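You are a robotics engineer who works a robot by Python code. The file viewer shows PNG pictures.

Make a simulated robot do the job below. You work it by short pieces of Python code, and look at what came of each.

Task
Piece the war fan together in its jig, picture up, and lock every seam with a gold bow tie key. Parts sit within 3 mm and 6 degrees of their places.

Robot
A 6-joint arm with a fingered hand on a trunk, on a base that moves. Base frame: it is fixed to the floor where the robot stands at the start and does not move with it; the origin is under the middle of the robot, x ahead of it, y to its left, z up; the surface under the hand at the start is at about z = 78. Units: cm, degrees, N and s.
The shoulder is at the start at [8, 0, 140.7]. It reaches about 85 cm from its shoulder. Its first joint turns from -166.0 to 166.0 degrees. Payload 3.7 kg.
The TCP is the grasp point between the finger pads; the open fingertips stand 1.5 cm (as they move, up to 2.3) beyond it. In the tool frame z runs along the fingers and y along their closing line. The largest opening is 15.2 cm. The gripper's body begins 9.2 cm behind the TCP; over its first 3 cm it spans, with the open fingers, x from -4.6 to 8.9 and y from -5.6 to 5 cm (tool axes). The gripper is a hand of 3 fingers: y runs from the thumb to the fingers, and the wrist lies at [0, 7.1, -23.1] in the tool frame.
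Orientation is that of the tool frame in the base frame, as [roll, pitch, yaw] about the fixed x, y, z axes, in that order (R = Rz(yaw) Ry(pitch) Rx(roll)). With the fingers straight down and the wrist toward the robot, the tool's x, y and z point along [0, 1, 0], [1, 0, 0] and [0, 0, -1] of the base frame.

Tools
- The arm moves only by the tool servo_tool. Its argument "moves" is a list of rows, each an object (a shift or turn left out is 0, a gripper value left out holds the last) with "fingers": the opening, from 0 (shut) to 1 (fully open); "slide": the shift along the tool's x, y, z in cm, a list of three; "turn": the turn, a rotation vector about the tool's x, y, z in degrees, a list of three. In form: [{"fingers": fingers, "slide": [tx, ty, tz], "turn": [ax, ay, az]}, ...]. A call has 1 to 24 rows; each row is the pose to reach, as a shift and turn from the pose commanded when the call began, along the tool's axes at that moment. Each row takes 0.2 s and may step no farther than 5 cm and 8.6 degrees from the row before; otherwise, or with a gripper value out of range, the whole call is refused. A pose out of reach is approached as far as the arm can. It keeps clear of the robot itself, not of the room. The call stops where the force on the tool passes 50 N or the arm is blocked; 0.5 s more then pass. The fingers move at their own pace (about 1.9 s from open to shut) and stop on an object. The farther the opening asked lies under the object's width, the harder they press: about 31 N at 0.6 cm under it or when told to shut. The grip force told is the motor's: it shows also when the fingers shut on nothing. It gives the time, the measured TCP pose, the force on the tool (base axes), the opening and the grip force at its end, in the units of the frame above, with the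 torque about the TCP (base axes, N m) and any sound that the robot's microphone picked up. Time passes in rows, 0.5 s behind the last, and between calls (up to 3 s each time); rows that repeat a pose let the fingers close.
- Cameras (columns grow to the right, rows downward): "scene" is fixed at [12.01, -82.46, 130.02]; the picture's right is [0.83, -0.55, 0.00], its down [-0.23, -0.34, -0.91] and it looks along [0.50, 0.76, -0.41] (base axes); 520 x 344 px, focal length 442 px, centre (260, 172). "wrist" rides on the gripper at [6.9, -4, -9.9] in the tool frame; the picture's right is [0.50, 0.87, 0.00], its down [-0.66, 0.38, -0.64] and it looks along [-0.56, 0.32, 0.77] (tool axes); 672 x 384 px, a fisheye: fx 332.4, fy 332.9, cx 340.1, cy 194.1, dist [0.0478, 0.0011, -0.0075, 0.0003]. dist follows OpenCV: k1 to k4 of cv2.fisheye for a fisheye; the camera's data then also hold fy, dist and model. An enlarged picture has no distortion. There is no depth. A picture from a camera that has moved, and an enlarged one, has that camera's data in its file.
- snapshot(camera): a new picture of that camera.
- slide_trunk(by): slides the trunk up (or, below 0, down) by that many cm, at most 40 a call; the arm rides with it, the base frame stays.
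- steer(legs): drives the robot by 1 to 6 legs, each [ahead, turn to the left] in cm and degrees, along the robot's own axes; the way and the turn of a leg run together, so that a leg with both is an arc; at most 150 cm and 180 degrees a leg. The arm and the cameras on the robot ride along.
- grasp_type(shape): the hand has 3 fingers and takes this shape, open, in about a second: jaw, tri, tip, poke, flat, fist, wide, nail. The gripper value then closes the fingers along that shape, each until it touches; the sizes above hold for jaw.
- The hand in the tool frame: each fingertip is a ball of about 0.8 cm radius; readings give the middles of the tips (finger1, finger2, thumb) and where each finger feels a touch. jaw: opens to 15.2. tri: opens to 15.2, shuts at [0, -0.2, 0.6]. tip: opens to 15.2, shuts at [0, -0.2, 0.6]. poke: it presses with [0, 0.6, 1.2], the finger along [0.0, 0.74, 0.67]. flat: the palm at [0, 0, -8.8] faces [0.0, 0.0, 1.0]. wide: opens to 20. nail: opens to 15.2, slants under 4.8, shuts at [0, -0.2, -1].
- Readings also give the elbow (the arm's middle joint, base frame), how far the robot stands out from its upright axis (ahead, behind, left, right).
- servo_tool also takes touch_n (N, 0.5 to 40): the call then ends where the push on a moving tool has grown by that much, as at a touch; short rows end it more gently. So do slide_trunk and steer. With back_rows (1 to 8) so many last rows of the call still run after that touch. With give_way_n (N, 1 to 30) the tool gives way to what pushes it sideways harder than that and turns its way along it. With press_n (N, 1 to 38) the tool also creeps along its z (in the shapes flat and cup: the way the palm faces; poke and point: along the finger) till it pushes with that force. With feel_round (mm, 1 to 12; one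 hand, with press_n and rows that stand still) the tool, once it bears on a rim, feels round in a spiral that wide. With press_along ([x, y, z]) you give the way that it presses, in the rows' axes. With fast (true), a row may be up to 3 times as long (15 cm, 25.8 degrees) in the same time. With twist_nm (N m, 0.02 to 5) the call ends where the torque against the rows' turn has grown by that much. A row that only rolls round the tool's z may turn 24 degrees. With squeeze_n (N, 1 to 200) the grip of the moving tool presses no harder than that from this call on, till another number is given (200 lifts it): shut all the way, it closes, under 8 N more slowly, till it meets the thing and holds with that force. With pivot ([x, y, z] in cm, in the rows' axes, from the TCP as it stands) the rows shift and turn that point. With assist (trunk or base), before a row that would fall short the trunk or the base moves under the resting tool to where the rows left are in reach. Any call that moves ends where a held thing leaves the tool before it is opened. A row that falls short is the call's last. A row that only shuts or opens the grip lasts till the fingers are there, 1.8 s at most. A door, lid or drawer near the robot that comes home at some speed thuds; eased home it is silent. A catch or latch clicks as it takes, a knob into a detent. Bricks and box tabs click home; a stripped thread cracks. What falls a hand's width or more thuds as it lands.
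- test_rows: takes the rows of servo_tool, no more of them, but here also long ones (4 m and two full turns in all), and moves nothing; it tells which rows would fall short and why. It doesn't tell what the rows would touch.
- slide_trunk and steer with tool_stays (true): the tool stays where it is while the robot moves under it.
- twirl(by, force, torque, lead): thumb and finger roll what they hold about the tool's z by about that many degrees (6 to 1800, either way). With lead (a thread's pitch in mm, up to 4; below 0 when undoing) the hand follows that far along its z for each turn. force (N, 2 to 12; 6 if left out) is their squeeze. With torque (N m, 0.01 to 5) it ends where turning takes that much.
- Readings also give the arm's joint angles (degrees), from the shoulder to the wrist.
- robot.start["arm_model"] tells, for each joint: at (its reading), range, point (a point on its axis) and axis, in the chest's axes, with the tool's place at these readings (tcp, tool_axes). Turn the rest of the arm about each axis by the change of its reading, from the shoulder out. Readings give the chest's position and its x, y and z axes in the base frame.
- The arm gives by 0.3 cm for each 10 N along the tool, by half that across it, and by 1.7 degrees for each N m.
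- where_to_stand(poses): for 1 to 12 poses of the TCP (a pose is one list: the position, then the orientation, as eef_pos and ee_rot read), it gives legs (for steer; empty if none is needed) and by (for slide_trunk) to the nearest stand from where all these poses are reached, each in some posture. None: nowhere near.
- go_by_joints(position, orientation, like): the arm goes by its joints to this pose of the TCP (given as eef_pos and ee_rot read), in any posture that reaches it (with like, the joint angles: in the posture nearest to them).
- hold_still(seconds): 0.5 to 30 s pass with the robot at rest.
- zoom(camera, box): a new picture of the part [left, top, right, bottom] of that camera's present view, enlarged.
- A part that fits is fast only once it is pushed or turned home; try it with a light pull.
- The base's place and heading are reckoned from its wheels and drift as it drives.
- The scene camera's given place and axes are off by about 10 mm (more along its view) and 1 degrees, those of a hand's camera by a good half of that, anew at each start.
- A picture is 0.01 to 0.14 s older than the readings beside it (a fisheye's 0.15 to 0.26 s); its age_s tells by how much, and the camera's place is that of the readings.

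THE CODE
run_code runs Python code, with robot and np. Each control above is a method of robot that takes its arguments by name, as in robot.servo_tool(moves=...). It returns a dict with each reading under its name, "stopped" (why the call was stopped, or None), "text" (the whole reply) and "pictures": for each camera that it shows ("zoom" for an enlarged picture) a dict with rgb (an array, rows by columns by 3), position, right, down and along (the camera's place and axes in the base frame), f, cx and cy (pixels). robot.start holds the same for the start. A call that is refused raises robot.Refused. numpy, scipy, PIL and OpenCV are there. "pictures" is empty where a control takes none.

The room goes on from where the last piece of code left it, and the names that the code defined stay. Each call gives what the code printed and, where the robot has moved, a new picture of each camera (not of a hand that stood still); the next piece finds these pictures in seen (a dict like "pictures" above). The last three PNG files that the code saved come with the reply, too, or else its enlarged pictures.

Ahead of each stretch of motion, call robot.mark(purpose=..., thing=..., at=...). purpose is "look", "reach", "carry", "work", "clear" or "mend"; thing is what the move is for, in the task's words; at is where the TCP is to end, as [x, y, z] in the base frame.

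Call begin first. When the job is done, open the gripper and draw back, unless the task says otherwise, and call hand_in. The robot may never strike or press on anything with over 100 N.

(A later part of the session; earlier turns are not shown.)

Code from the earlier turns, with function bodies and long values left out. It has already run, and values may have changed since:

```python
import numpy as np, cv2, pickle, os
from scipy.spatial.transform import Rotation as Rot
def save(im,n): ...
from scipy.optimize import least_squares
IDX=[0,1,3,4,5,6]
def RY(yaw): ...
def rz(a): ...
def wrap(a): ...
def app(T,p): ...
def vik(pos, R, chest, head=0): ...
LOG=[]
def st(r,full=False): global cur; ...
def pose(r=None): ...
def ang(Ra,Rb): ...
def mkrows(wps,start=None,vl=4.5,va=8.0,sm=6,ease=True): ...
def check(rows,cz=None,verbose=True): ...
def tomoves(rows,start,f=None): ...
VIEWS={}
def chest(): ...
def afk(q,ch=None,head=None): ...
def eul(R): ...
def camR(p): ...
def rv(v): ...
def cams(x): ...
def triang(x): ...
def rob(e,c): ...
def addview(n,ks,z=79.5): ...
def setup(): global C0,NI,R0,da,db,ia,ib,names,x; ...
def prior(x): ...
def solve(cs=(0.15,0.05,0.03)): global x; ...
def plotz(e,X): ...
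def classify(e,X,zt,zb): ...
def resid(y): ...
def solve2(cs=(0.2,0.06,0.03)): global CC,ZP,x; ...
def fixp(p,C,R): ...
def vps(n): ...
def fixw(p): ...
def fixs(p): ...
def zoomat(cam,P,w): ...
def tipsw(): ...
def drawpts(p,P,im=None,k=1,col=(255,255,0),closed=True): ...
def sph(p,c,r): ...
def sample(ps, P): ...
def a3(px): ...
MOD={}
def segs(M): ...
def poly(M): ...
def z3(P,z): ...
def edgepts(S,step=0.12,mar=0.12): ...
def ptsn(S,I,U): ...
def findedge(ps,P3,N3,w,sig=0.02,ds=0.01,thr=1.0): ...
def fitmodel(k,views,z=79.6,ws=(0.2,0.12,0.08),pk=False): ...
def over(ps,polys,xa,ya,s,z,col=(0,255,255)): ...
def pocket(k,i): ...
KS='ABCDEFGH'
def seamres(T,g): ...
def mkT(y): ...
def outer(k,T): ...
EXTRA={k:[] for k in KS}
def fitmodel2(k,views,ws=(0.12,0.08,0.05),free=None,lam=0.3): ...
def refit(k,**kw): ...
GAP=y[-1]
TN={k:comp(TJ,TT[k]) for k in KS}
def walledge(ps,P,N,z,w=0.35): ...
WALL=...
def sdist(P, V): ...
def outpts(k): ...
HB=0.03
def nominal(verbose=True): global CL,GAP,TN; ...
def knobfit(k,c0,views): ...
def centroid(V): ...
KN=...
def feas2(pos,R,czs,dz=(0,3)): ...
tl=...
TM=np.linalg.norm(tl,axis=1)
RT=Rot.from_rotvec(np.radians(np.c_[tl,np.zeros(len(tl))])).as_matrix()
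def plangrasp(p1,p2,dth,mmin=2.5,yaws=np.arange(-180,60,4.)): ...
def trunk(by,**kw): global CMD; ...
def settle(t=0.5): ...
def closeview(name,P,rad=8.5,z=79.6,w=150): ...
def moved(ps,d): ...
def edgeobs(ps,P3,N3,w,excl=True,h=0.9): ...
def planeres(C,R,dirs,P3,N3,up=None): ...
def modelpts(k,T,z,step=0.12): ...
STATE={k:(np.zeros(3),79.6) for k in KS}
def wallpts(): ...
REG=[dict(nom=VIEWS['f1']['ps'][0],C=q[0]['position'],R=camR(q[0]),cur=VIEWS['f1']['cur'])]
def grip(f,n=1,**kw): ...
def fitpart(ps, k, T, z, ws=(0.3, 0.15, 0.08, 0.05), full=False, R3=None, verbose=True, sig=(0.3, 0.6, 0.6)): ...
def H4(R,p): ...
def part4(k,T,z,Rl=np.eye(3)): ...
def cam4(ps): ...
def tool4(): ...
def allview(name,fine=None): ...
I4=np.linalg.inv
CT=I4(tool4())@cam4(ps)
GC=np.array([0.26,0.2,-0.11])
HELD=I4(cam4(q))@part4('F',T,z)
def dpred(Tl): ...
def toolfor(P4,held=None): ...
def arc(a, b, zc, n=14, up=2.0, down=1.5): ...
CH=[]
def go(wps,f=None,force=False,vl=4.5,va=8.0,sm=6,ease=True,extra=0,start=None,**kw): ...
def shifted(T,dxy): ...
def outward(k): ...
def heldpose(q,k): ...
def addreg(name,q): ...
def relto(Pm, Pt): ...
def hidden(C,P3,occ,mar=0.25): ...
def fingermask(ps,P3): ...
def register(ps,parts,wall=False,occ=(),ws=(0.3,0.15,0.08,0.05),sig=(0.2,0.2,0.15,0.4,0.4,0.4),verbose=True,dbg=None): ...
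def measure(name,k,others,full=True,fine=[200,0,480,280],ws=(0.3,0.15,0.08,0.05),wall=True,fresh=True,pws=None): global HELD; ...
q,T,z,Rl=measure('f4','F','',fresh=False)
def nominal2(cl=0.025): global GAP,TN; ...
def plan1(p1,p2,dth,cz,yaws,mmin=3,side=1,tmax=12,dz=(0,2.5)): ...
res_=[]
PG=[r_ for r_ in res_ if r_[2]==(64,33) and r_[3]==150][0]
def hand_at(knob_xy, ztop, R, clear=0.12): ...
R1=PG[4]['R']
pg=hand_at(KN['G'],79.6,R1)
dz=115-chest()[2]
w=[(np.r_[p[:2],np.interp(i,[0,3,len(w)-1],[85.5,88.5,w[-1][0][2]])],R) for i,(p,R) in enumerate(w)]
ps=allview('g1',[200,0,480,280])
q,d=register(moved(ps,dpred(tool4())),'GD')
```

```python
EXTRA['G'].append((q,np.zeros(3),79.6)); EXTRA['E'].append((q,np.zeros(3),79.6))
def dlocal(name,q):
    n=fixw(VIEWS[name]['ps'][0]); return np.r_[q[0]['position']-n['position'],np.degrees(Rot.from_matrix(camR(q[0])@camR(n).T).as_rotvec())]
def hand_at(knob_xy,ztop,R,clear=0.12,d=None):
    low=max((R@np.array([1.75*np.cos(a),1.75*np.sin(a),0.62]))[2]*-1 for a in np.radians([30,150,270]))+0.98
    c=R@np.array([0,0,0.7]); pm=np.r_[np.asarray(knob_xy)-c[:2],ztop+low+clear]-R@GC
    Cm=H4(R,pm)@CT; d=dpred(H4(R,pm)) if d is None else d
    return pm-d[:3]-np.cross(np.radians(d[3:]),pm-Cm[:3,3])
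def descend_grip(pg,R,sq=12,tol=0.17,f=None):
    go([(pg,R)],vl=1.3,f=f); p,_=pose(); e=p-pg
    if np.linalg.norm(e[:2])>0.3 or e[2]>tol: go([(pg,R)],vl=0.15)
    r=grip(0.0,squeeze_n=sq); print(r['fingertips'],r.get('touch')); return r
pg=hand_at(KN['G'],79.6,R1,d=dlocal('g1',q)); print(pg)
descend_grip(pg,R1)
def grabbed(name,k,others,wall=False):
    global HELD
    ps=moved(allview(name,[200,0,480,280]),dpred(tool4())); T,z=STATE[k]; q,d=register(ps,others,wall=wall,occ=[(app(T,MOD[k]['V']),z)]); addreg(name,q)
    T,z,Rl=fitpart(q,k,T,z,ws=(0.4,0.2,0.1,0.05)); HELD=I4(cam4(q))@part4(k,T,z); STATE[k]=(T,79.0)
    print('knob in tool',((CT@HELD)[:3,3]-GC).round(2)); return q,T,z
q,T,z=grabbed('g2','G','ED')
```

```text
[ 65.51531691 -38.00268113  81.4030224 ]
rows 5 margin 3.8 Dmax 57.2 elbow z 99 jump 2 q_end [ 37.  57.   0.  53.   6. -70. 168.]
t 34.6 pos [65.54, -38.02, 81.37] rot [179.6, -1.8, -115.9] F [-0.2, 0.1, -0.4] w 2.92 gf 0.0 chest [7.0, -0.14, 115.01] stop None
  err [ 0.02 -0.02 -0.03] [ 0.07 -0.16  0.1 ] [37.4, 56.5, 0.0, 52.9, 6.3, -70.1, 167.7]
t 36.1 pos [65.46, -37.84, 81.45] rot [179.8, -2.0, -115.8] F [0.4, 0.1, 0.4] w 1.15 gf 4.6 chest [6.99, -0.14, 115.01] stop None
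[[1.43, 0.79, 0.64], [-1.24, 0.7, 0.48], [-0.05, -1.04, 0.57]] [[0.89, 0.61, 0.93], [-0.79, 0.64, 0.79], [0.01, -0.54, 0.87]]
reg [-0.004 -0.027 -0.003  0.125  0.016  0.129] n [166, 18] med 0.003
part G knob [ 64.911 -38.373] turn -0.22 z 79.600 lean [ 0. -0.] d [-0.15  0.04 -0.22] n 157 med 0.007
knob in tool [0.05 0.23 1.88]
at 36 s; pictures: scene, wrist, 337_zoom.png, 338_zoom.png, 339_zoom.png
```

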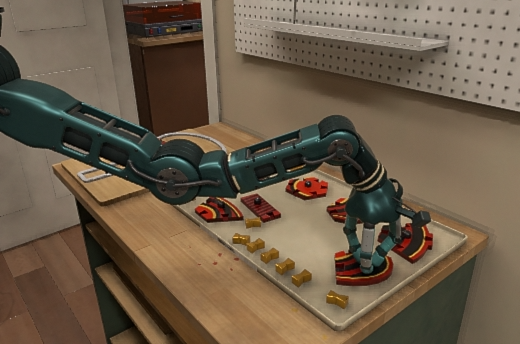

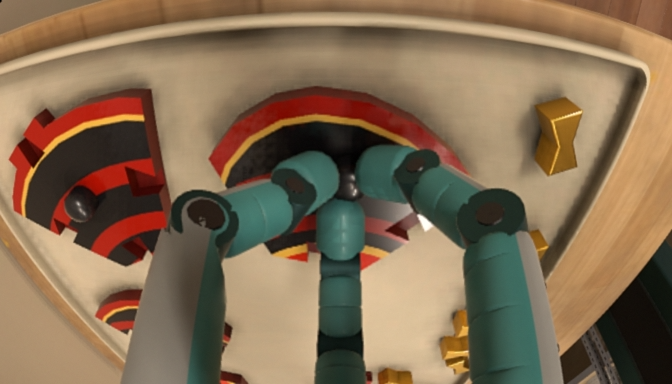

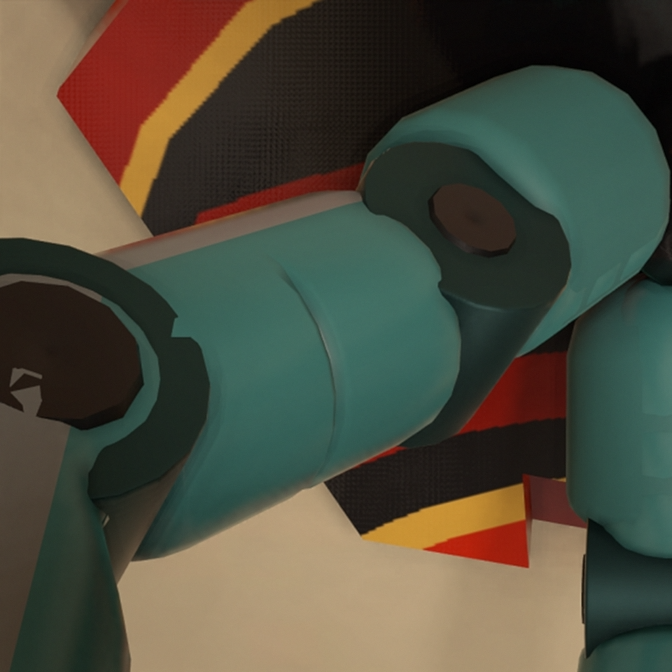

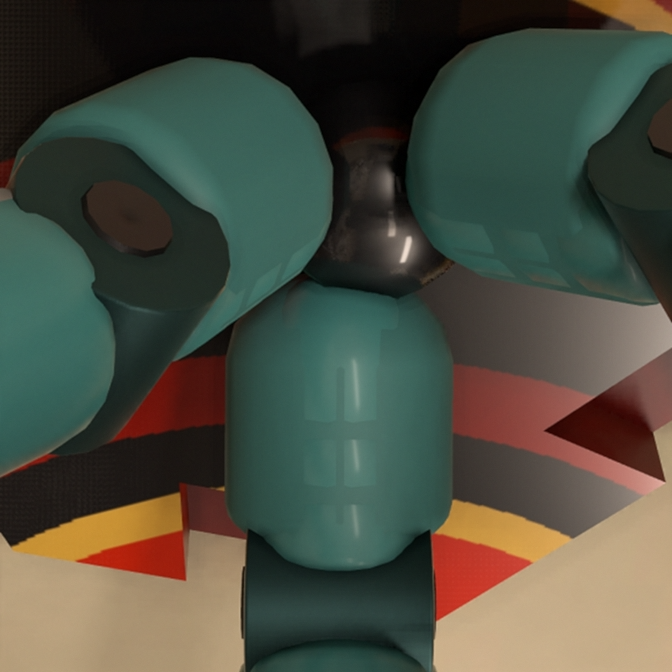

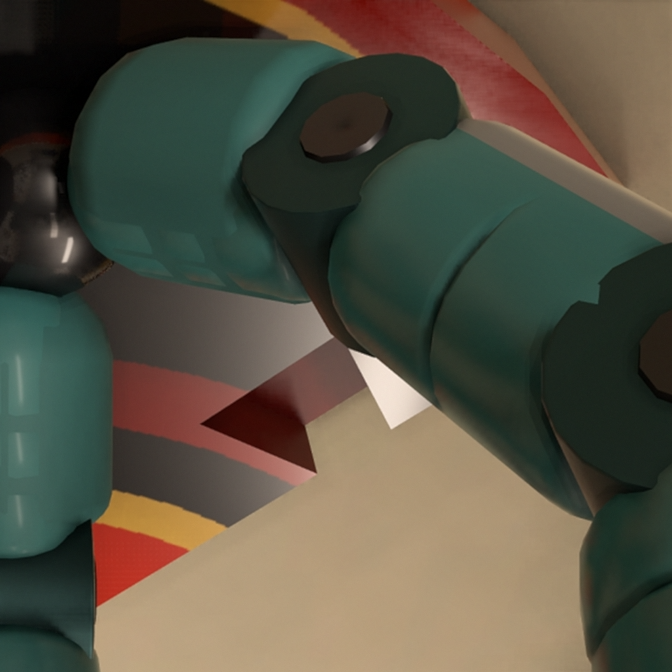

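```python
def blank(): save(np.zeros((8,8,3),np.uint8),'o.png')
px=np.array([64,33.]); TG1=np.r_[px-rz(150)[:2,:2]@KN['G'],150]
robot.mark(purpose='carry',thing='upper left part of the war fan',at=[64,33,82.6])
p,R=pose(); r=go([(p+[0,0,1.2],R)],vl=0.6,extra=1); print(r['fingertips'],r.get('touch'))
ps=moved(allview('g3',[200,0,480,280]),dpred(tool4())); T,z,Rl=heldpose(ps,'G'); print(z); T,z,Rl=fitpart(ps,'G',T,z,full=True,R3=Rl); HELD=I4(cam4(ps))@part4('G',T,z,Rl); print('knob in tool',((CT@HELD)[:3,3]-GC).round(2)); blank()
```

```text
rows 4 margin 3.9 Dmax 56.9 elbow z 99 jump 1 q_end [ 37.  57.   0.  56.   6. -73. 168.]
t 37.3 pos [65.64, -37.85, 82.33] rot [179.8, -2.0, -115.8] F [0.3, 0.0, 0.2] w 0.02 gf 0.0 chest [7.01, -0.15, 115.01] stop stopped in row 4: the held thing left the tool; the commanded pose is now the measured one
  err [ 0.18 -0.01 -0.32] [-0. -0. -0.] [37.4, 57.4, 0.0, 53.2, 6.2, -71.2, 167.8]
[[0.96, 0.54, 0.57], [-0.85, 0.5, 0.6], [0.0, -0.72, 0.72]] None
80.50479703561452
part G knob [ 64.954 -38.504] turn -0.66 z 80.094 lean [0.66 0.1 ] d [-0.04 -0.04 -0.42] n 105 med 0.008
knob in tool [0.09 0.25 2.29]
at 37 s; pictures: scene, wrist, o.png
```

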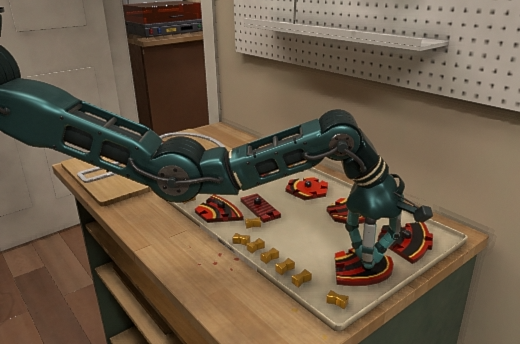

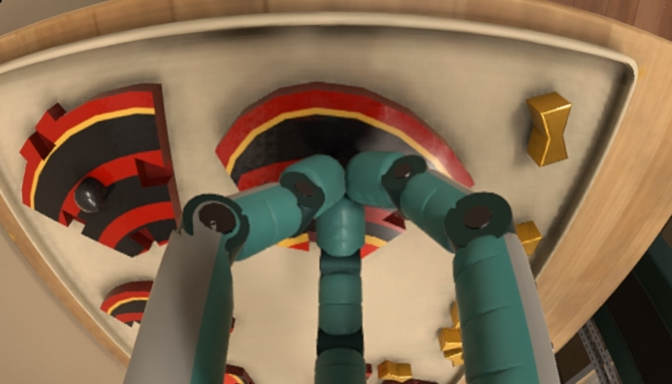

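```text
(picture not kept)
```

```python
robot.mark(purpose='mend',thing='upper left part of the war fan',at=[65.4,-38,81.2])
grip(0.16)
ps=moved(allview('g4',[200,0,480,280]),dpred(tool4())); q,d=register(ps,'ED'); addreg('g4',q)
T,z,Rl=fitpart(q,'G',STATE['G'][0],79.6,ws=(0.5,0.25,0.1,0.05)); STATE['G']=(T,79.6)
save(over(q,[app(T,poly(MOD['G']))],(56,74),(-45,-29),45,79.6),'o.png')
res_=[]
for cz in (109,112,115):
  for px in [(63,33),(64,33),(65,33),(64,35),(64,34),(65,35),(66,33)]:
    for d1 in (145,150,155):
      a=plan1(np.r_[app(T,KN['G']),81.2],np.r_[px,82.4],d1,cz,np.arange(-126,-100,1.),mmin=1.5,tmax=0,dz=(0,1.5))
      b=a and plan1(np.r_[px,82.4],np.r_[app(TN['G'],KN['G']),82.4],TN['G'][2]-d1,cz,np.arange(-56,-14,2.),mmin=1.5,dz=(0,))
      if a and b: res_.append((a['t']+b['t'],cz,px,d1,a,b))
res_.sort(key=lambda r:(r[0],-min(r[4]['m'],r[5]['m'])))
for r_ in res_[:10]: print(r_[:4],[{k:v for k,v in o.items() if k!='R'} for o in r_[4:]])
```

```text
t 38.1 pos [65.62, -37.83, 82.32] rot [179.8, -2.0, -115.8] F [0.2, 0.3, 0.4] w 2.37 gf 0.0 chest [6.99, -0.14, 115.01] stop None
reg [ 0.027 -0.03  -0.073 -0.002 -0.051  0.08 ] n [146, 10] med 0.005
part G knob [ 64.99  -38.394] turn 0.13 z 79.600 lean [0. 0.] d [ 0.08 -0.02  0.35] n 190 med 0.005
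(6.0, 112, (65, 33), 145) [{'yaw': -118.0, 'tilt': [0.0, 0.0], 't': 0.0, 'm': 1.7}, {'yaw': -42.0, 'tilt': [5.2, 3.0], 't': 6.0, 'm': 1.7}]
(6.0, 112, (64, 35), 145) [{'yaw': -118.0, 'tilt': [0.0, 0.0], 't': 0.0, 'm': 1.7}, {'yaw': -44.0, 'tilt': [5.2, 3.0], 't': 6.0, 'm': 2.1}]
(6.0, 115, (63, 33), 155) [{'yaw': -117.0, 'tilt': [0.0, 0.0], 't': 0.0, 'm': 2.3}, {'yaw': -44.0, 'tilt': [5.8, 1.6], 't': 6.0, 'm': 1.7}]
(6.0, 112, (64, 34), 145) [{'yaw': -116.0, 'tilt': [0.0, 0.0], 't': 0.0, 'm': 3.1}, {'yaw': -46.0, 'tilt': [4.2, 4.2], 't': 6.0, 'm': 1.5}]
(8.0, 115, (64, 33), 145) [{'yaw': -116.0, 'tilt': [0.0, 0.0], 't': 0.0, 'm': 3.4}, {'yaw': -46.0, 'tilt': [5.7, 5.7], 't': 8.0, 'm': 2.7}]
(8.0, 115, (64, 34), 145) [{'yaw': -118.0, 'tilt': [0.0, 0.0], 't': 0.0, 'm': 2.3}, {'yaw': -44.0, 'tilt': [6.9, 4.0], 't': 8.0, 'm': 3.5}]
(8.0, 115, (63, 33), 145) [{'yaw': -114.0, 'tilt': [0.0, 0.0], 't': 0.0, 'm': 6.5}, {'yaw': -46.0, 'tilt': [5.7, 5.7], 't': 8.0, 'm': 2.2}]
(8.0, 115, (63, 33), 150) [{'yaw': -116.0, 'tilt': [0.0, 0.0], 't': 0.0, 'm': 4.4}, {'yaw': -46.0, 'tilt': [5.7, 5.7], 't': 8.0, 'm': 2.2}]
(8.0, 115, (64, 33), 150) [{'yaw': -118.0, 'tilt': [0.0, 0.0], 't': 0.0, 'm': 1.5}, {'yaw': -44.0, 'tilt': [5.7, 5.7], 't': 8.0, 'm': 2.9}]
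(10.0, 112, (64, 33), 145) [{'yaw': -115.0, 'tilt': [0.0, 0.0], 't': 0.0, 'm': 4.8}, {'yaw': -48.0, 'tilt': [2.6, 9.7], 't': 10.0, 'm': 1.6}]
at 38 s; pictures: scene, wrist, o.png
```

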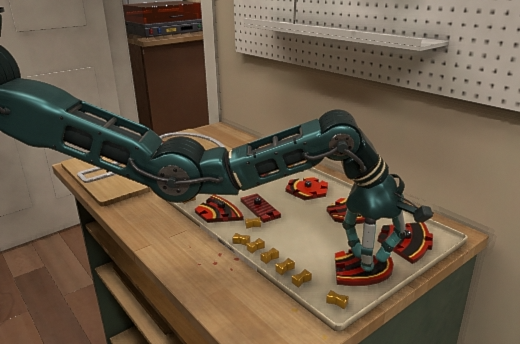

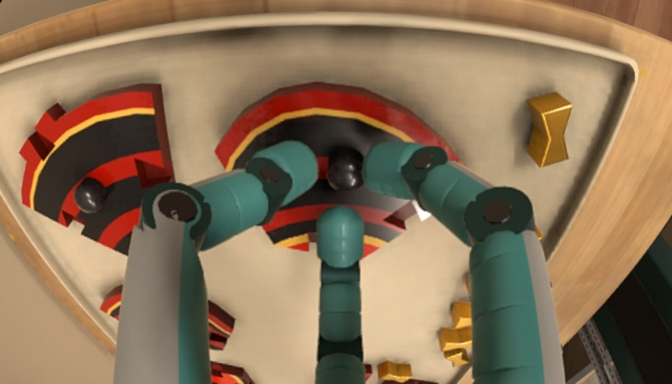

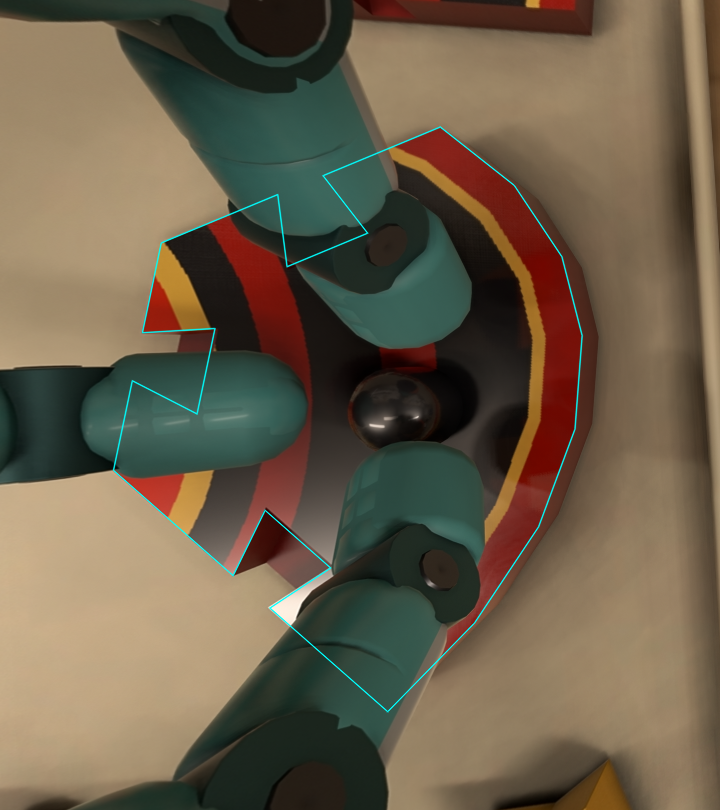

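```python
R1=RY(-117); pg=hand_at(app(T,KN['G']),79.6,R1,clear=0.15,d=dlocal('g4',q))
go([(pg,R1)],vl=0.5)
def pressgrip(f0=0.16,sq=12,pn=3,n=2):
    r=st(robot.servo_tool(moves=[{'fingers':f0}]*n+[{'fingers':0.0}],press_n=pn,squeeze_n=sq)); print(r['fingertips'],r.get('touch')); return r
r=pressgrip(); print(r['text'])
q,T,z=grabbed('g5','G','ED'); blank()
```

```text
rows 2 margin 3.2 Dmax 57.1 elbow z 99 jump 1 q_end [ 38.  56.   0.  54.   8. -71. 169.]
t 38.8 pos [65.47, -38.17, 81.55] rot [179.9, 0.0, -116.8] F [0.5, 0.3, 1.2] w 2.37 gf 0.0 chest [7.0, -0.16, 115.01] stop None
  err [ 0.12 -0.13  0.1 ] [0.05 0.09 0.2 ] [38.3, 57.2, 0.0, 51.9, 7.7, -69.9, 168.5]
t 40.7 pos [65.44, -38.32, 81.44] rot [180.0, -0.1, -116.8] F [0.2, -0.3, 3.7] w 1.29 gf 5.1 chest [6.94, -0.11, 115.02] stop None
[[1.19, 0.7, 0.57], [-1.45, 0.84, 0.66], [0.06, -1.17, 0.45]] [[0.86, 0.48, 0.88], [-0.88, 0.5, 0.91], [0.09, -0.66, 0.86]]
time: 40.7
eef_pos: [65.44, -38.32, 81.44]
ee_rot: [180.0, -0.1, -116.8]
wrist_force: [0.2, -0.3, 3.7]
mean force: [0.04, -0.02, 1.34]
torque: [0.01, -0.02, -0.01]
gripper_width: 1.29
grip_force: 5.1
shape: jaw
fingertips: [[1.19, 0.7, 0.57], [-1.45, 0.84, 0.66], [0.06, -1.17, 0.45]]
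touch: [[0.86, 0.48, 0.88], [-0.88, 0.5, 0.91], [0.09, -0.66, 0.86]]
joint angles: [38.3, 57.0, 0.0, 51.7, 7.7, -69.4, 168.3]
elbow: [38.84, -18.6, 99.37]
joints allow a turn about the tool's z of: [0.0, -40.0]
trunk travel left (down, up): [-51.0, 33.0]
robot x, y, heading: [6.8, 0.14, 0.3]
stands out: [64.4, 26.8, 30.4, 49.2]
chest position: [6.94, -0.11, 115.02]
chest axes: [[1.0, 0.0005, 0.0005], [-0.0005, 1.0, -0.0002], [-0.0005, 0.0002, 1.0]]
reg [-0.106 -0.098 -0.06   0.094  0.072 -0.039] n [149, 11] med 0.003
part G knob [ 64.959 -38.52 ] turn 0.01 z 79.600 lean [ 0. -0.] d [-0.03 -0.13 -0.12] n 202 med 0.007
knob in tool [-0.12  0.17  1.73]
at 41 s; pictures: scene, wrist, o.png
```

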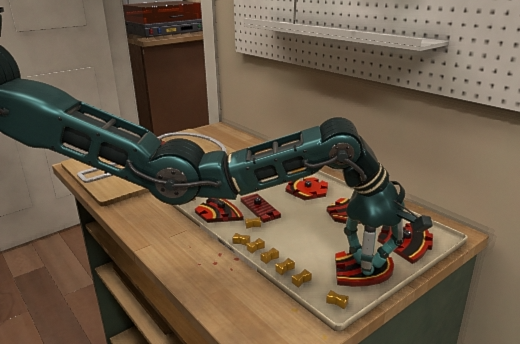

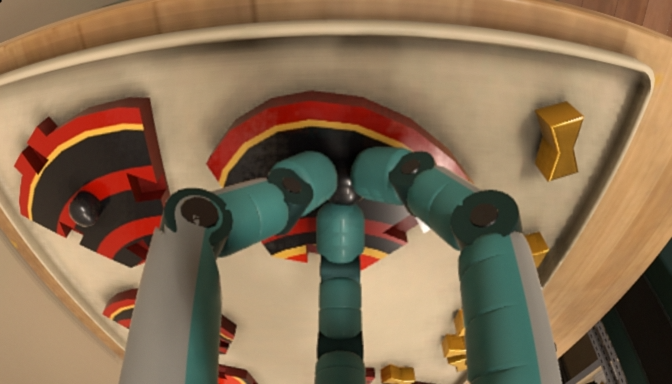

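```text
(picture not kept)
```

```python
grip(0.14)
pg=hand_at(app(T,KN['G']),79.6,R1,clear=-0.25,d=dlocal('g5',q)); print(pg)
r=go([(pg,R1)],vl=0.15); print(r['fingertips'],r.get('touch'))
```

```text
t 41.7 pos [65.33, -38.2, 80.99] rot [179.9, 0.0, -116.8] F [0.3, 0.0, 0.4] w 2.02 gf 0.0 chest [6.99, -0.14, 115.01] stop None
[ 65.45362712 -38.10677342  81.03759167]
rows 2 margin 3.3 Dmax 57.3 elbow z 99 jump 0 q_end [ 38.  56.   0.  53.   8. -70. 169.]
t 42.6 pos [65.62, -38.23, 81.26] rot [179.9, -0.1, -117.3] F [-0.6, -0.3, -0.6] w 2.13 gf 0.1 chest [7.0, -0.15, 115.01] stop None
  err [ 0.17 -0.12  0.22] [-0.04  0.13 -0.3 ] [38.1, 57.2, 0.0, 51.2, 7.2, -69.1, 169.1]
[[1.56, 0.93, 0.6], [-1.69, 1.07, 0.6], [-0.01, -1.66, 0.44]] None
at 43 s; pictures: scene, wrist
```

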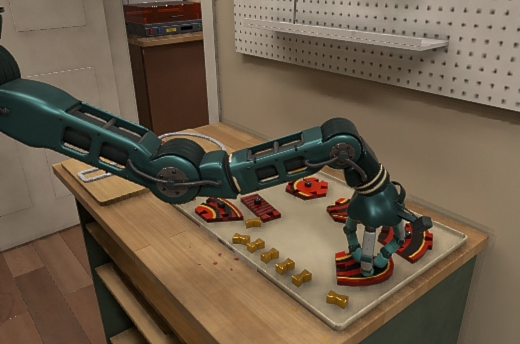

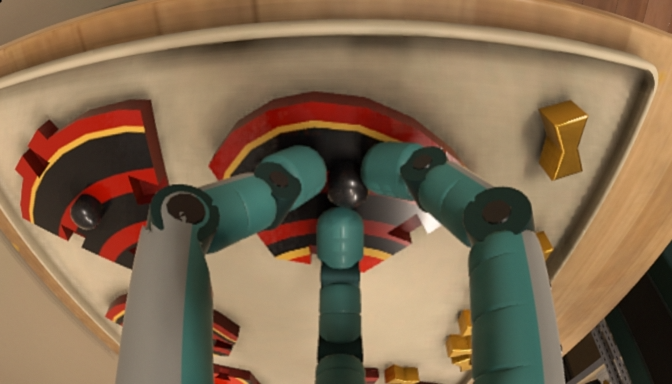

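```python
for l in LOG[-12:]: print(l['time'],l['eef_pos'],l['ee_rot'],l['joint angles'],l['chest position'],l['wrist_force'],l['gripper_width'])
print()
def pq(r):
    p,R=pose(r); return vik(p,R,np.array(r['chest position']),0.03)[0]
for c in CH:
    p,R=pose(c['before']); m=c['mv'][-1]; p2=p+R@m['slide']; R2=R@rv(m['turn'])
    q0=pq(c['before']); qc=vik(p2,R2,np.array(c['after']['chest position']),0.03)[0]; q1=pq(c['after'])
    print(c['after']['time'],len(c['mv']),'cmd',(qc-q0)[IDX].round(2),'err',(q1-qc)[IDX].round(2))
print((pq(cur)-cur['joint angles']).round(2)); blank()
```

```text
25.8 [55.96, 42.96, 82.44] [179.6, 0.3, -14.1] [-42.5, 46.5, 0.0, 51.7, 22.8, -65.4, 143.3] [6.89, 0.06, 126.27] [-0.6, 0.0, 0.5] 2.96
30.8 [65.42, -38.15, 97.2] [179.8, -1.8, -115.9] [37.7, 59.7, 0.0, 56.1, 6.3, -76.4, 168.3] [6.89, 0.02, 126.27] [0.2, 0.7, 0.1] 2.92
32.7 [65.46, -38.25, 85.95] [179.7, -2.0, -115.8] [37.6, 59.8, 0.0, 55.9, 6.2, -76.3, 168.2] [6.98, -0.14, 115.01] [0.4, 1.5, 0.2] 2.92
33.2 [65.45, -38.25, 85.93] [179.7, -2.0, -115.8] [37.6, 59.8, 0.0, 55.9, 6.2, -76.3, 168.2] [6.99, -0.15, 115.01] [0.5, 0.0, -0.5] 2.92
34.6 [65.54, -38.02, 81.37] [179.6, -1.8, -115.9] [37.4, 56.5, 0.0, 52.9, 6.3, -70.1, 167.7] [7.0, -0.14, 115.01] [-0.2, 0.1, -0.4] 2.92
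36.1 [65.46, -37.84, 81.45] [179.8, -2.0, -115.8] [37.4, 56.6, 0.0, 53.0, 6.2, -70.2, 167.8] [6.99, -0.14, 115.01] [0.4, 0.1, 0.4] 1.15
37.3 [65.64, -37.85, 82.33] [179.8, -2.0, -115.8] [37.4, 57.4, 0.0, 53.2, 6.2, -71.2, 167.8] [7.01, -0.15, 115.01] [0.3, 0.0, 0.2] 0.02
38.1 [65.62, -37.83, 82.32] [179.8, -2.0, -115.8] [37.4, 57.4, 0.0, 53.2, 6.2, -71.2, 167.8] [6.99, -0.14, 115.01] [0.2, 0.3, 0.4] 2.37
38.8 [65.47, -38.17, 81.55] [179.9, 0.0, -116.8] [38.3, 57.2, 0.0, 51.9, 7.7, -69.9, 168.5] [7.0, -0.16, 115.01] [0.5, 0.3, 1.2] 2.37
40.7 [65.44, -38.32, 81.44] [180.0, -0.1, -116.8] [38.3, 57.0, 0.0, 51.7, 7.7, -69.4, 168.3] [6.94, -0.11, 115.02] [0.2, -0.3, 3.7] 1.29
41.7 [65.33, -38.2, 80.99] [179.9, 0.0, -116.8] [38.3, 56.9, 0.0, 51.6, 7.7, -69.3, 168.3] [6.99, -0.14, 115.01] [0.3, 0.0, 0.4] 2.02
42.6 [65.62, -38.23, 81.26] [179.9, -0.1, -117.3] [38.1, 57.2, 0.0, 51.2, 7.2, -69.1, 169.1] [7.0, -0.15, 115.01] [-0.6, -0.3, -0.6] 2.13

23.1 21 cmd [-69.54  14.76 -25.18   8.11   6.28 -15.01] err [ 0.16  0.36 -1.21 -0.23  0.81 -0.29]
24.6 7 cmd [-1.02 -0.52  1.18 -0.05 -0.66  0.17] err [-0.09  0.    0.14  0.12 -0.11  0.36]
30.8 23 cmd [ 80.1   13.31   4.05 -16.87 -10.96  25.12] err [ 0.08 -0.15  0.42  0.27  0.01 -0.08]
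34.6 5 cmd [-0.24 -2.99 -3.51 -0.07  6.28 -0.27] err [ 0.07 -0.04 -0.02  0.24  0.13 -0.13]
37.3 4 cmd [ 0.    0.65  1.25 -0.06 -1.89  0.21] err [-0.1   0.17 -1.09 -0.04  0.92 -0.  ]
38.8 2 cmd [ 1.   -0.62 -0.62  1.55  1.14  0.8 ] err [ 0.05  0.61 -1.07  0.17  0.33 -0.3 ]
42.6 2 cmd [-0.17 -0.03  0.15 -0.23  0.03  0.38] err [-0.09  0.73 -1.06 -0.35  0.3   0.32]
[ 0.02 -0.34  0.    0.57  0.09 -0.29 -0.06]
at 43 s; pictures: o.png
```

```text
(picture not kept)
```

```python
ps=moved(allview('g6',[200,0,480,280]),dpred(tool4())); q,d=register(ps,'ED'); addreg('g6',q)
T,z,Rl=fitpart(q,'G',STATE['G'][0],79.6); STATE['G']=(T,79.6)
def fkc(c):
    A=np.array(c['chest axes']).T; p,R=afk(np.array(c['joint angles']),np.zeros(3),0); return np.array(c['chest position'])+A@p,A@R
for g in REG:
    c=g['cur']; Tl=H4(g['R'],g['C'])@I4(CT); p,R=pose(c); pf,Rf=fkc(c); n=fixw(g['nom']); Tn=H4(camR(n),n['position'])@I4(CT)
    print(c['time'],'map-read',(Tl[:3,3]-p).round(2),'map-fk',(Tl[:3,3]-pf).round(2),'camnom-read',(Tn[:3,3]-p).round(2),'rot read',np.degrees(Rot.from_matrix(Tl[:3,:3]@R.T).as_rotvec()).round(2),'fk',np.degrees(Rot.from_matrix(Tl[:3,:3]@Rf.T).as_rotvec()).round(2))
for l in LOG: 
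    if 'joint angles' in l: print(l['time'],(np.array(l['eef_pos'])-fkc(l)[0]).round(2),end='; ')
print('knob in tool',((CT@I4(cam4(q))@part4('G',T,79.6))[:3,3]-GC).round(2)); blank()
```

```text
reg [-0.008 -0.087  0.073  0.074  0.002  0.057] n [150, 10] med 0.003
part G knob [ 64.966 -38.528] turn -0.10 z 79.600 lean [-0.  0.] d [ 0.01 -0.01 -0.11] n 207 med 0.005
12.9 map-read [-0.07 -0.1  -0.15] map-fk [-0.02 -0.1  -0.18] camnom-read [-0.04 -0.01 -0.01] rot read [ 0.02 -0.1  -0.02] fk [ 0.11  0.01 -0.03]
18.4 map-read [-0.   -0.13 -0.1 ] map-fk [-0.04 -0.15 -0.12] camnom-read [0. 0. 0.] rot read [-0.11  0.03 -0.08] fk [-0.08 -0.06 -0.15]
23.1 map-read [-0.03  0.36 -0.13] map-fk [-0.1   0.34 -0.23] camnom-read [0.04 0.04 0.08] rot read [ 0.05 -0.05 -0.  ] fk [ 0.05  0.02 -0.01]
24.6 map-read [ 0.07  0.35 -0.22] map-fk [-0.08  0.43 -0.14] camnom-read [ 0.08 -0.08 -0.04] rot read [ 0.03 -0.05 -0.  ] fk [ 0.14 -0.03  0.02]
33.2 map-read [-0.03 -0.21 -0.18] map-fk [-0.19 -0.17 -0.25] camnom-read [ 0.12  0.03 -0.02] rot read [-0.03 -0.16 -0.07] fk [-0.   -0.03 -0.08]
36.1 map-read [ 0.01 -0.39 -0.1 ] map-fk [-0.18 -0.15 -0.21] camnom-read [ 0.11 -0.2   0.03] rot read [ 0.05 -0.01 -0.07] fk [0.04 0.04 0.02]
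38.1 map-read [-0.06 -0.51 -0.14] map-fk [-0.19 -0.2  -0.27] camnom-read [ 0.   -0.3   0.06] rot read [ 0.09 -0.11 -0.01] fk [ 0.11 -0.07 -0.01]
40.7 map-read [-0.09 -0.24 -0.22] map-fk [-0.2  -0.2  -0.21] camnom-read [ 0.11  0.04 -0.03] rot read [-0.02 -0.   -0.05] fk [ 0.1  -0.   -0.07]
42.6 map-read [-0.1  -0.28 -0.2 ] map-fk [-0.2  -0.2  -0.27] camnom-read [ 0.02  0.   -0.13] rot read [-0.   -0.12 -0.09] fk [ 0.05 -0.11  0.  ]
1.6 [-0.09  0.1  -0.02]; 3.9 [0.11 0.03 0.06]; 6.2 [ 0.08  0.01 -0.01]; 8.4 [ 0.08 -0.01  0.03]; 8.9 [ 0.07 -0.02  0.03]; 10.0 [ 0.18 -0.   -0.13]; 12.4 [ 0.09 -0.05  0.01]; 12.9 [ 0.06  0.   -0.04]; 13.9 [ 0.03 -0.15 -0.02]; 16.5 [-0.03 -0.09  0.  ]; 17.2 [-0.06  0.03 -0.09]; 18.4 [-0.03 -0.02 -0.02]; 23.1 [-0.07 -0.02 -0.1 ]; 24.6 [-0.15  0.08  0.07]; 25.8 [-0.02 -0.03 -0.04]; 30.8 [-0.03 -0.01 -0.04]; 32.7 [-0.15  0.03 -0.05]; 33.2 [-0.17  0.04 -0.07]; 34.6 [-0.09  0.   -0.04]; 36.1 [-0.18  0.23 -0.12]; 37.3 [-0.11  0.3  -0.1 ]; 38.1 [-0.12  0.32 -0.12]; 38.8 [-0.12  0.19 -0.1 ]; 40.7 [-0.11  0.04  0.01]; 41.7 [-0.22  0.15 -0.24]; 42.6 [-0.1   0.08 -0.07]; knob in tool [0.01 0.28 1.57]
at 43 s; pictures: o.png
```

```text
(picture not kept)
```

```python
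def pose(r=None): return fkc(r or cur)
for c in CH:
    p,R=pose(c['before']); m=c['mv'][-1]; p2=p+R@m['slide']; R2=R@rv(m['turn']); p1,R1_=pose(c['after'])
    print(c['after']['time'],len(c['mv']),'cmd',(p2-p).round(2),'err',(p1-p2).round(2),np.degrees(Rot.from_matrix(R1_@R2.T).as_rotvec()).round(2))
fixw_old=fixw
def fixw(p,c=None):
    M=H4(*pose(c)[::-1])@CT; return fixp(p,M[:3,3],M[:3,:3])
def regd(g):
    n=fixw(g['nom'],g['cur']); return np.r_[g['C']-n['position'],np.degrees(Rot.from_matrix(g['R']@camR(n).T).as_rotvec())]
def dpred(Tl):
    W=[];D=[]
    for g in REG:
        p,R=pose(g['cur']); W.append(np.exp(-np.sum((p-Tl[:3,3])**2)/(2*15**2)-ang(R,Tl[:3,:3])**2/(2*30**2))); D.append(regd(g))
    W=np.array(W); return W@np.array(D)/(W.sum()+0.02)
def dlocal(name=None,q=None): return regd(REG[-1])
def st(r,full=False):
    global cur
    cur=r; LOG.append({k:v for k,v in r.items() if k!='pictures'}); p,R=pose()
    print('t',r.get('time'),'pos',p.round(2),'rot',np.round(eul(R),1),'F',r.get('mean force',r['wrist_force']),'w',r['gripper_width'],'gf',r['grip_force'],'cz',r['chest position'][2],r['stopped'] or '')
    if full: print(r['text'])
    return r
r=grip(0.0,squeeze_n=12); print(r['fingertips'],r.get('touch'))
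q,T,z=grabbed('g7','G','ED'); blank()
```

```text
23.1 21 cmd [-6.76 64.81  1.42] err [ 0.44 -0.13 -0.13] [-0.22 -0.39 -0.33]
24.6 7 cmd [-0.84  0.6   0.06] err [-0.07  0.03 -0.1 ] [ 0.06  0.31 -0.17]
30.8 23 cmd [  9.34 -81.1   14.72] err [ 0.12 -0.03  0.04] [-0.05 -0.23  0.12]
34.6 5 cmd [ 0.08  0.25 -4.53] err [-0.06  0.03 -0.06] [-0.08 -0.12  0.2 ]
37.3 4 cmd [-0.  -0.   1.2] err [ 0.11 -0.08 -0.34] [-0.02  0.02  0.1 ]
38.8 2 cmd [-0.27 -0.21 -0.87] err [0.11 0.   0.08] [-0.01  0.13  0.12]
42.6 2 cmd [0.12 0.09 0.05] err [ 0.05 -0.05  0.05] [ 0.08  0.08 -0.4 ]
t 43.5 pos [ 65.73 -38.34  81.4 ] rot [-180.    -0.2 -117.3] F [-0.09, 0.01, 0.34] w 1.02 gf 8.8 cz 115.01 
[[1.4, 0.76, 0.61], [-1.43, 0.8, 0.61], [-0.02, -1.2, 0.57]] [[0.82, 0.61, 0.78], [-0.83, 0.54, 0.77], [0.07, -0.57, 0.76]]
reg [-0.037 -0.017 -0.036  0.075  0.065 -0.038] n [141, 16] med 0.002
part G knob [ 65.014 -38.482] turn 0.18 z 79.600 lean [ 0. -0.] d [0.05 0.05 0.28] n 164 med 0.010
knob in tool [-0.06  0.27  1.66]
at 44 s; pictures: scene, wrist, o.png
```

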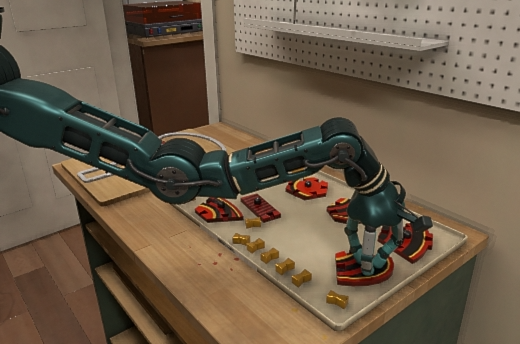

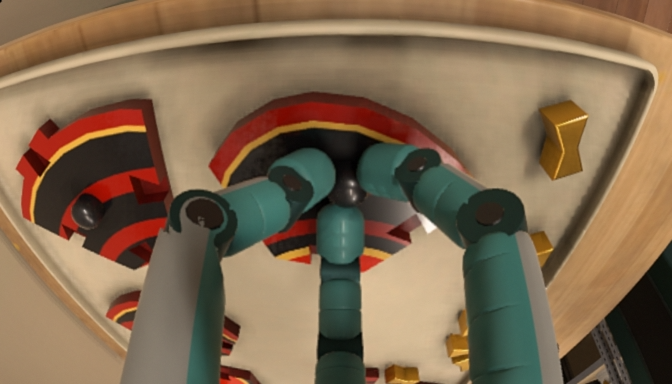

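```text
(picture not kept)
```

```python
r=st(robot.servo_tool(moves=[{'fingers':0.125},{'slide':[0,0,0.13]},{'slide':[0,0,0.27]},{'slide':[0,0,0.27]},{'slide':[0,0,0.27],'fingers':0.0}],squeeze_n=12)); print(r['fingertips'],r.get('touch'),r['wrist_force'])
q,T,z=grabbed('g8','G','ED'); blank()
```

```text
t 45.7 pos [ 65.71 -38.27  81.27] rot [-179.8   -0.2 -117.3] F [-0.32, 0.16, 5.34] w 1.14 gf 12.1 cz 115.01 
[[1.4, 0.76, 0.61], [-1.43, 0.8, 0.61], [-0.04, -1.29, 0.62]] [[0.93, 0.67, 0.97], [-0.99, 0.68, 1.07], [0.01, -0.95, 1.04]] [-1.2, 0.5, 5.6]
reg [-0.118 -0.021  0.026  0.068 -0.041 -0.017] n [138, 10] med 0.003
part G knob [ 64.999 -38.675] turn -0.59 z 79.000 lean [ 0. -0.] d [-0.01 -0.19 -0.77] n 140 med 0.013
knob in tool [0.14 0.08 2.18]
at 46 s; pictures: scene, wrist, o.png
```

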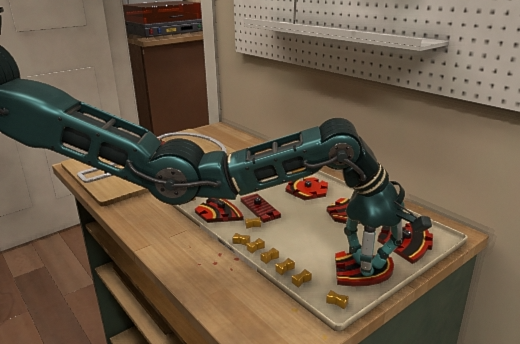

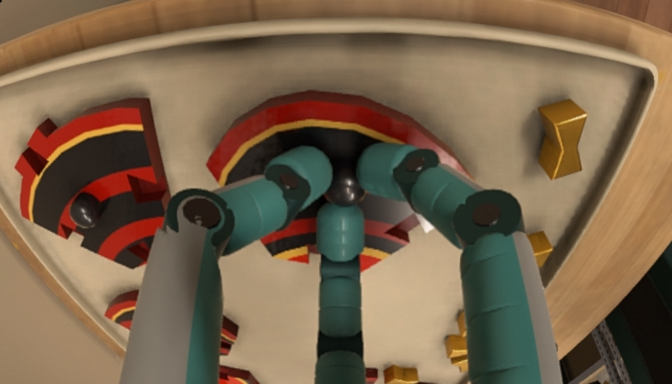

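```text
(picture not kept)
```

```python
T,z,Rl=fitpart(q,'G',T,79.6,ws=(0.4,0.2,0.1,0.05)); HELD=I4(cam4(q))@part4('G',T,79.6); print('knob in tool',((CT@HELD)[:3,3]-GC).round(2))
def grabbed(name,k,others,wall=False):
    global HELD
    ps=moved(allview(name,[200,0,480,280]),dpred(tool4())); T,z=STATE[k]; q,d=register(ps,others,wall=wall,occ=[(app(T,MOD[k]['V']),z)]); addreg(name,q)
    T,z,Rl=fitpart(q,k,T,z,ws=(0.4,0.2,0.1,0.05)); HELD=I4(cam4(q))@part4(k,T,z); STATE[k]=(T,z)
    print('knob in tool',((CT@HELD)[:3,3]-GC).round(2)); return q,T,z
px=np.array([63,33.]); TG1=np.r_[px-rz(154)[:2,:2]@KN['G'],154]; STATE['G']=(T,79.6)
b=toolfor(part4('G',TG1,80.85)); print(b[0],sdist(app(TG1,MOD['G']['V']),WALL).max(),sdist(app(TG1,MOD['G']['V']),app(STATE['F'][0],MOD['F']['V'])).min())
robot.mark(purpose='carry',thing='upper left part of the war fan',at=b[0].round(1).tolist())
w=arc(pose(),b,85.8,up=2.0,down=1.5); check(mkrows(w))
print(robot.test_rows(moves=tomoves(mkrows(w)[::2][-12:],pose()))['text'])
```

```text
part G knob [ 65.016 -38.511] turn 0.06 z 79.600 lean [-0.  0.] d [0.02 0.16 0.65] n 214 med 0.003
knob in tool [-0.02  0.14  1.58]
[62.686045   32.76242037 82.50964379] -2.4613616749742113 1.7427213740926448
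rows 22 margin 2.9 Dmax 59.4 elbow z 100 jump 5 q_end [ -28.   65.    0.   37.   41. -105.   91.]
every row is in reach
fingertips at the last pose, as now bent (base frame): [[64.3, 32.8, 83.2], [62.0, 31.1, 83.2], [61.9, 33.6, 83.2]]
at 46 s; pictures: scene, wrist
```

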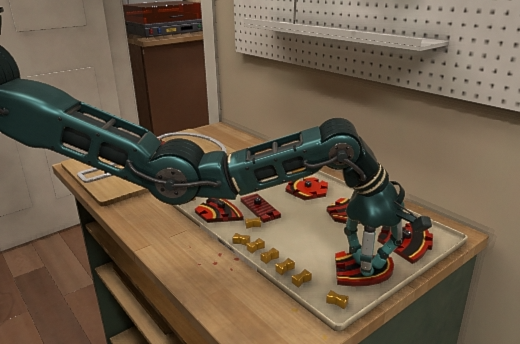

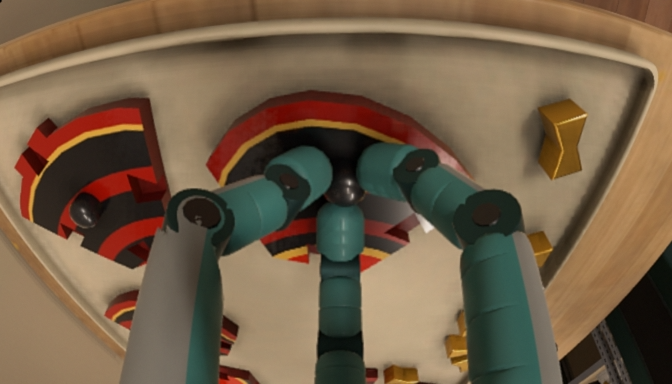

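```python
def feat(p,R): return np.r_[p,np.arctan2(R[1,0],R[0,0])]
def kern(A,B):
    a=(A[:,:3]-[62,10,84]);b=(B[:,:3]-[62,10,84]); dy=A[:,None,3]-B[None,:,3]; d2=((a[:,None]-b[None])**2).sum(2)
    return 0.2**2+0.1**2*(a@b.T)/30**2+0.2**2*np.cos(dy)+0.05**2*np.exp(-d2/(2*15**2)-(1-np.cos(dy))/0.3)
def dpred(Tl):
    A=np.array([feat(*pose(g['cur'])) for g in REG]); D=np.array([regd(g) for g in REG])
    return (kern(feat(Tl[:3,3],Tl[:3,:3])[None],A)@np.linalg.solve(kern(A,A)+0.035**2*np.eye(len(A)),D))[0]
def run(rows,f=None,force=False,**kw):
    start=pose(); m,ez,jump=check(rows)
    if not force: assert m>0 and ez>90 and jump<45,'path fails'
    if f is not None and not np.ndim(f): f=[f]*len(rows)
    n=len(rows); cuts=[0,n] if n<=24 else ([0,min(24,n-5),n] if n<=48 else [0,24,48,n])
    for a,b in zip(cuts,cuts[1:]):
        part=rows[a:b]; mv=tomoves(part,start,None if f is None else f[a:b]); before=cur
        r=robot.servo_tool(moves=mv,**kw); start=part[-1]; CH.append(dict(mv=mv,kw=kw,before=before,after={k:v for k,v in r.items() if k!='pictures'}))
        if r['stopped']: break
    st(r); p,R=pose()
    print('  err',(p-start[0]).round(2),np.degrees(Rot.from_matrix(R@start[1].T).as_rotvec()).round(2),r['joint angles']); return r
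def go(wps,f=None,force=False,vl=4.5,va=8.0,sm=6,ease=True,extra=0,tail=None,**kw):
    rows=mkrows(wps,pose(),vl,va,sm,ease)
    if tail: rows+=mkrows([tail[0]],rows[-1],tail[1],3,0,False)
    return run(rows+[rows[-1]]*extra,f,force,**kw)
def up(b,h): return (b[0]+[0,0,h],b[1])
b=toolfor(part4('G',TG1,80.85)); print(b[0])
r=go(arc(pose(),up(b,0.8),85.8,up=2.0,down=1.0),tail=(b,0.4)); print(r['fingertips'],r.get('touch'))
STATE['G']=(TG1,79.0)
q,T,z,Rl=measure('g9','G','F',ws=(0.5,0.25,0.1,0.05)); print('knob in tool',((CT@HELD)[:3,3]-GC).round(2))
fitpart(q,'F',*STATE['F']); save(over(q,[app(T,poly(MOD['G'])),app(STATE['F'][0],poly(MOD['F']))],(46,76),(20,50),30,80.8),'o.png')
```

```text
[62.81924884 32.70760214 82.57186703]
rows 24 margin 2.8 Dmax 59.5 elbow z 100 jump 4 q_end [ -28.   65.    0.   37.   41. -105.   91.]
t 51.0 pos [62.65 32.65 82.5 ] rot [-179.9   -0.2   36.3] F [0.4, -0.3, -0.6] w 1.13 gf 11.6 cz 115.01 
  err [-0.17 -0.06 -0.07] [ 0.24 -0.16 -0.17] [-27.5, 63.7, 0.0, 39.4, 41.4, -105.5, 91.8]
[[1.29, 0.75, 0.53], [-1.26, 0.74, 0.56], [-0.03, -1.19, 0.58]] [[0.89, 0.53, 0.71], [-0.84, 0.47, 0.65], [0.1, -0.68, 0.67]]
reg [-0.108 -0.16  -0.061 -0.218  0.111 -0.146] n [257, 240, 368] med 0.005
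part G knob [62.71  32.743] turn 153.25 z 80.829 lean [0.07 0.  ] d [ 0.03 -0.01 -0.43] n 213 med 0.002
  off target [ -4.233 -11.696] -6.74
knob in tool [0.   0.17 1.51]
part F knob [56.055 42.945] turn 80.21 z 80.800 lean [-0. -0.] d [-0.   -0.   -0.04] n 315 med 0.005
at 51 s; pictures: scene, wrist, o.png
```

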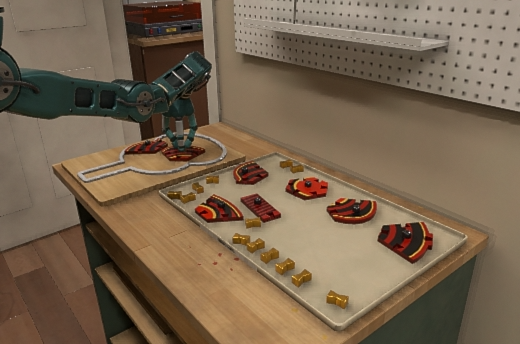

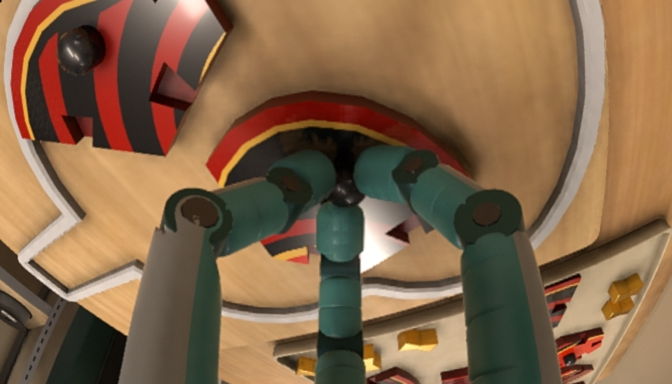

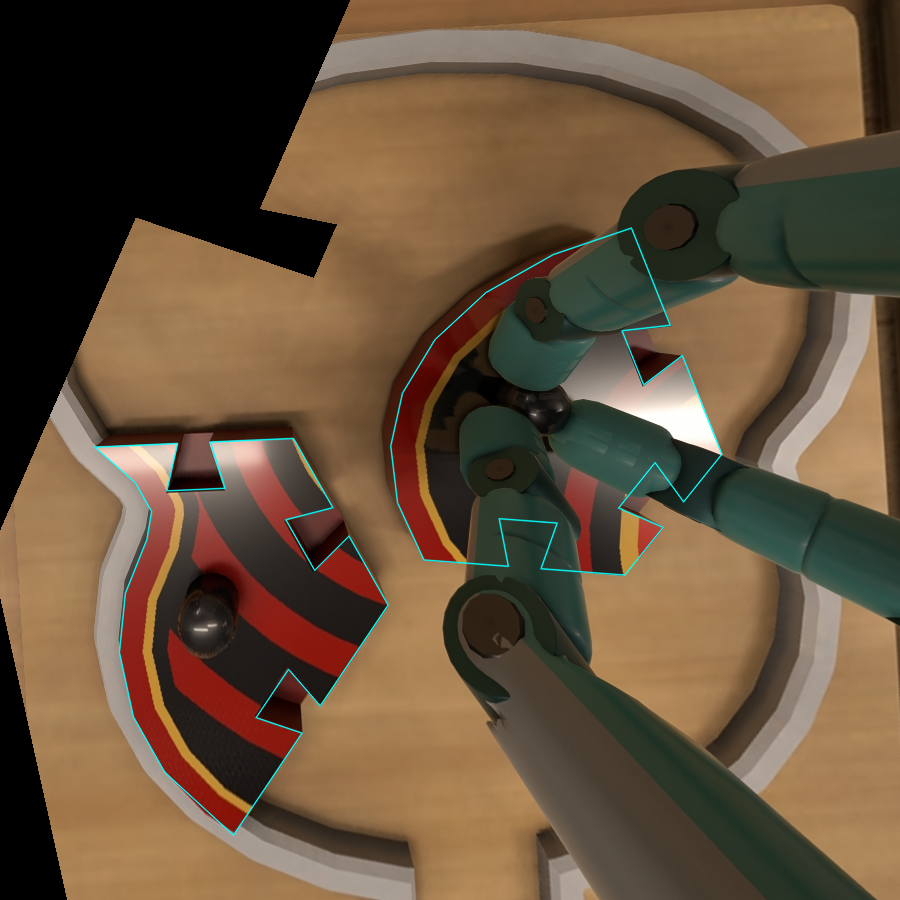

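```python
STATE['G']=(T,80.8); kg=app(T,KN['G'])
for cz in (115,112,109):
    o=plan1(np.r_[kg,82.45]-np.r_[dlocal()[:2],0],np.r_[app(TN['G'],KN['G']),82.5]-np.r_[REG and regd(REG[3])[:2],0],TN['G'][2]-T[2],cz,np.arange(-56,-14,1.),mmin=1.5,dz=(0,)); print(cz,{k:v for k,v in o.items() if k!='R'})
    if cz==115: R2=o['R']
pg=hand_at(kg,80.8,R2,clear=-0.17); print(pg)
robot.mark(purpose='reach',thing='upper left part of the war fan',at=pg.round(1).tolist())
p,R=pose(); rows=[(p,R)]+mkrows([(p+[0,0,1.6],R),(pg+[0,0,1.6],R2)],(p,R),vl=1.5); rows+=mkrows([(pg,R2)],rows[-1],0.5,ease=False)
r=run(rows,f=0.16); print(r['fingertips'],r.get('touch'))
r=grip(0.0,squeeze_n=10); print(r['fingertips'],r.get('touch'))
q,T,z=grabbed('g10','G','F',wall=True); blank()
```

```text
115 {'yaw': -42.0, 'tilt': [5.8, 1.6], 't': 6.0, 'm': 2.3}
Traceback (most recent call last):
  File "code59", line 4, in <module>
    o=plan1(np.r_[kg,82.45]-np.r_[dlocal()[:2],0],np.r_[app(TN['G'],KN['G']),82.5]-np.r_[REG and regd(REG[3])[:2],0],TN['G'][2]-T[2],cz,np.arange(-56,-14,1.),mmin=1.5,dz=(0,)); print(cz,{k:v for k,v in o.items() if k!='R'})
                                                                                                                                                                                                          ^^^^^^^
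AttributeError: 'NoneType' object has no attribute 'items'
at 51 s; pictures: none, as the robot has not moved
```

```python
pg=hand_at(kg,80.8,R2,clear=-0.17); print(pg)
robot.mark(purpose='reach',thing='upper left part of the war fan',at=pg.round(1).tolist())
p,R=pose(); rows=[(p,R)]+mkrows([(p+[0,0,1.6],R),(pg+[0,0,1.6],R2)],(p,R),vl=1.5); rows+=mkrows([(pg,R2)],rows[-1],0.5,ease=False)
r=run(rows,f=0.16); print(r['fingertips'],r.get('touch'))
r=grip(0.0,squeeze_n=10); print(r['fingertips'],r.get('touch'))
q,T,z=grabbed('g10','G','F',wall=True); blank()
```

```text
[62.61275115 32.7478542  82.41228964]
rows 17 margin 4.8 Dmax 59.2 elbow z 92 jump 8 q_end [-33.  42.   0.  84.  10. -81. 167.]
t 55.5 pos [62.69 32.75 82.54] rot [-174.4   -1.4  -41.6] F [0.9, -0.9, 1.3] w 2.43 gf 0.1 cz 115.02 
  err [0.08 0.   0.13] [-0.11  0.24  0.45] [-32.6, 42.5, 0.0, 83.5, 10.3, -81.5, 166.3]
[[1.77, 1.05, 0.59], [-1.76, 0.98, 0.57], [0.05, -1.99, 0.61]] [None, [-1.37, 1.38, 1.42], None]
t 56.6 pos [62.67 32.86 82.47] rot [-174.5   -1.4  -41.5] F [-0.15, -0.1, 2.85] w 1.35 gf 10.3 cz 115.01 
[[1.62, 0.88, 0.59], [-1.09, 0.62, 0.45], [-0.04, -1.24, 0.61]] [[1.11, 0.57, 0.61], [-0.53, 0.43, 0.72], [0.22, -0.73, 0.82]]
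reg [-0.118  0.231 -0.005  0.032 -0.027  0.013] n [96, 275, 322] med 0.005
part G knob [62.772 32.862] turn 153.46 z 80.800 lean [-0.  0.] d [0.06 0.12 0.21] n 232 med 0.006
knob in tool [0.22 0.19 1.6 ]
at 57 s; pictures: scene, wrist, o.png
```

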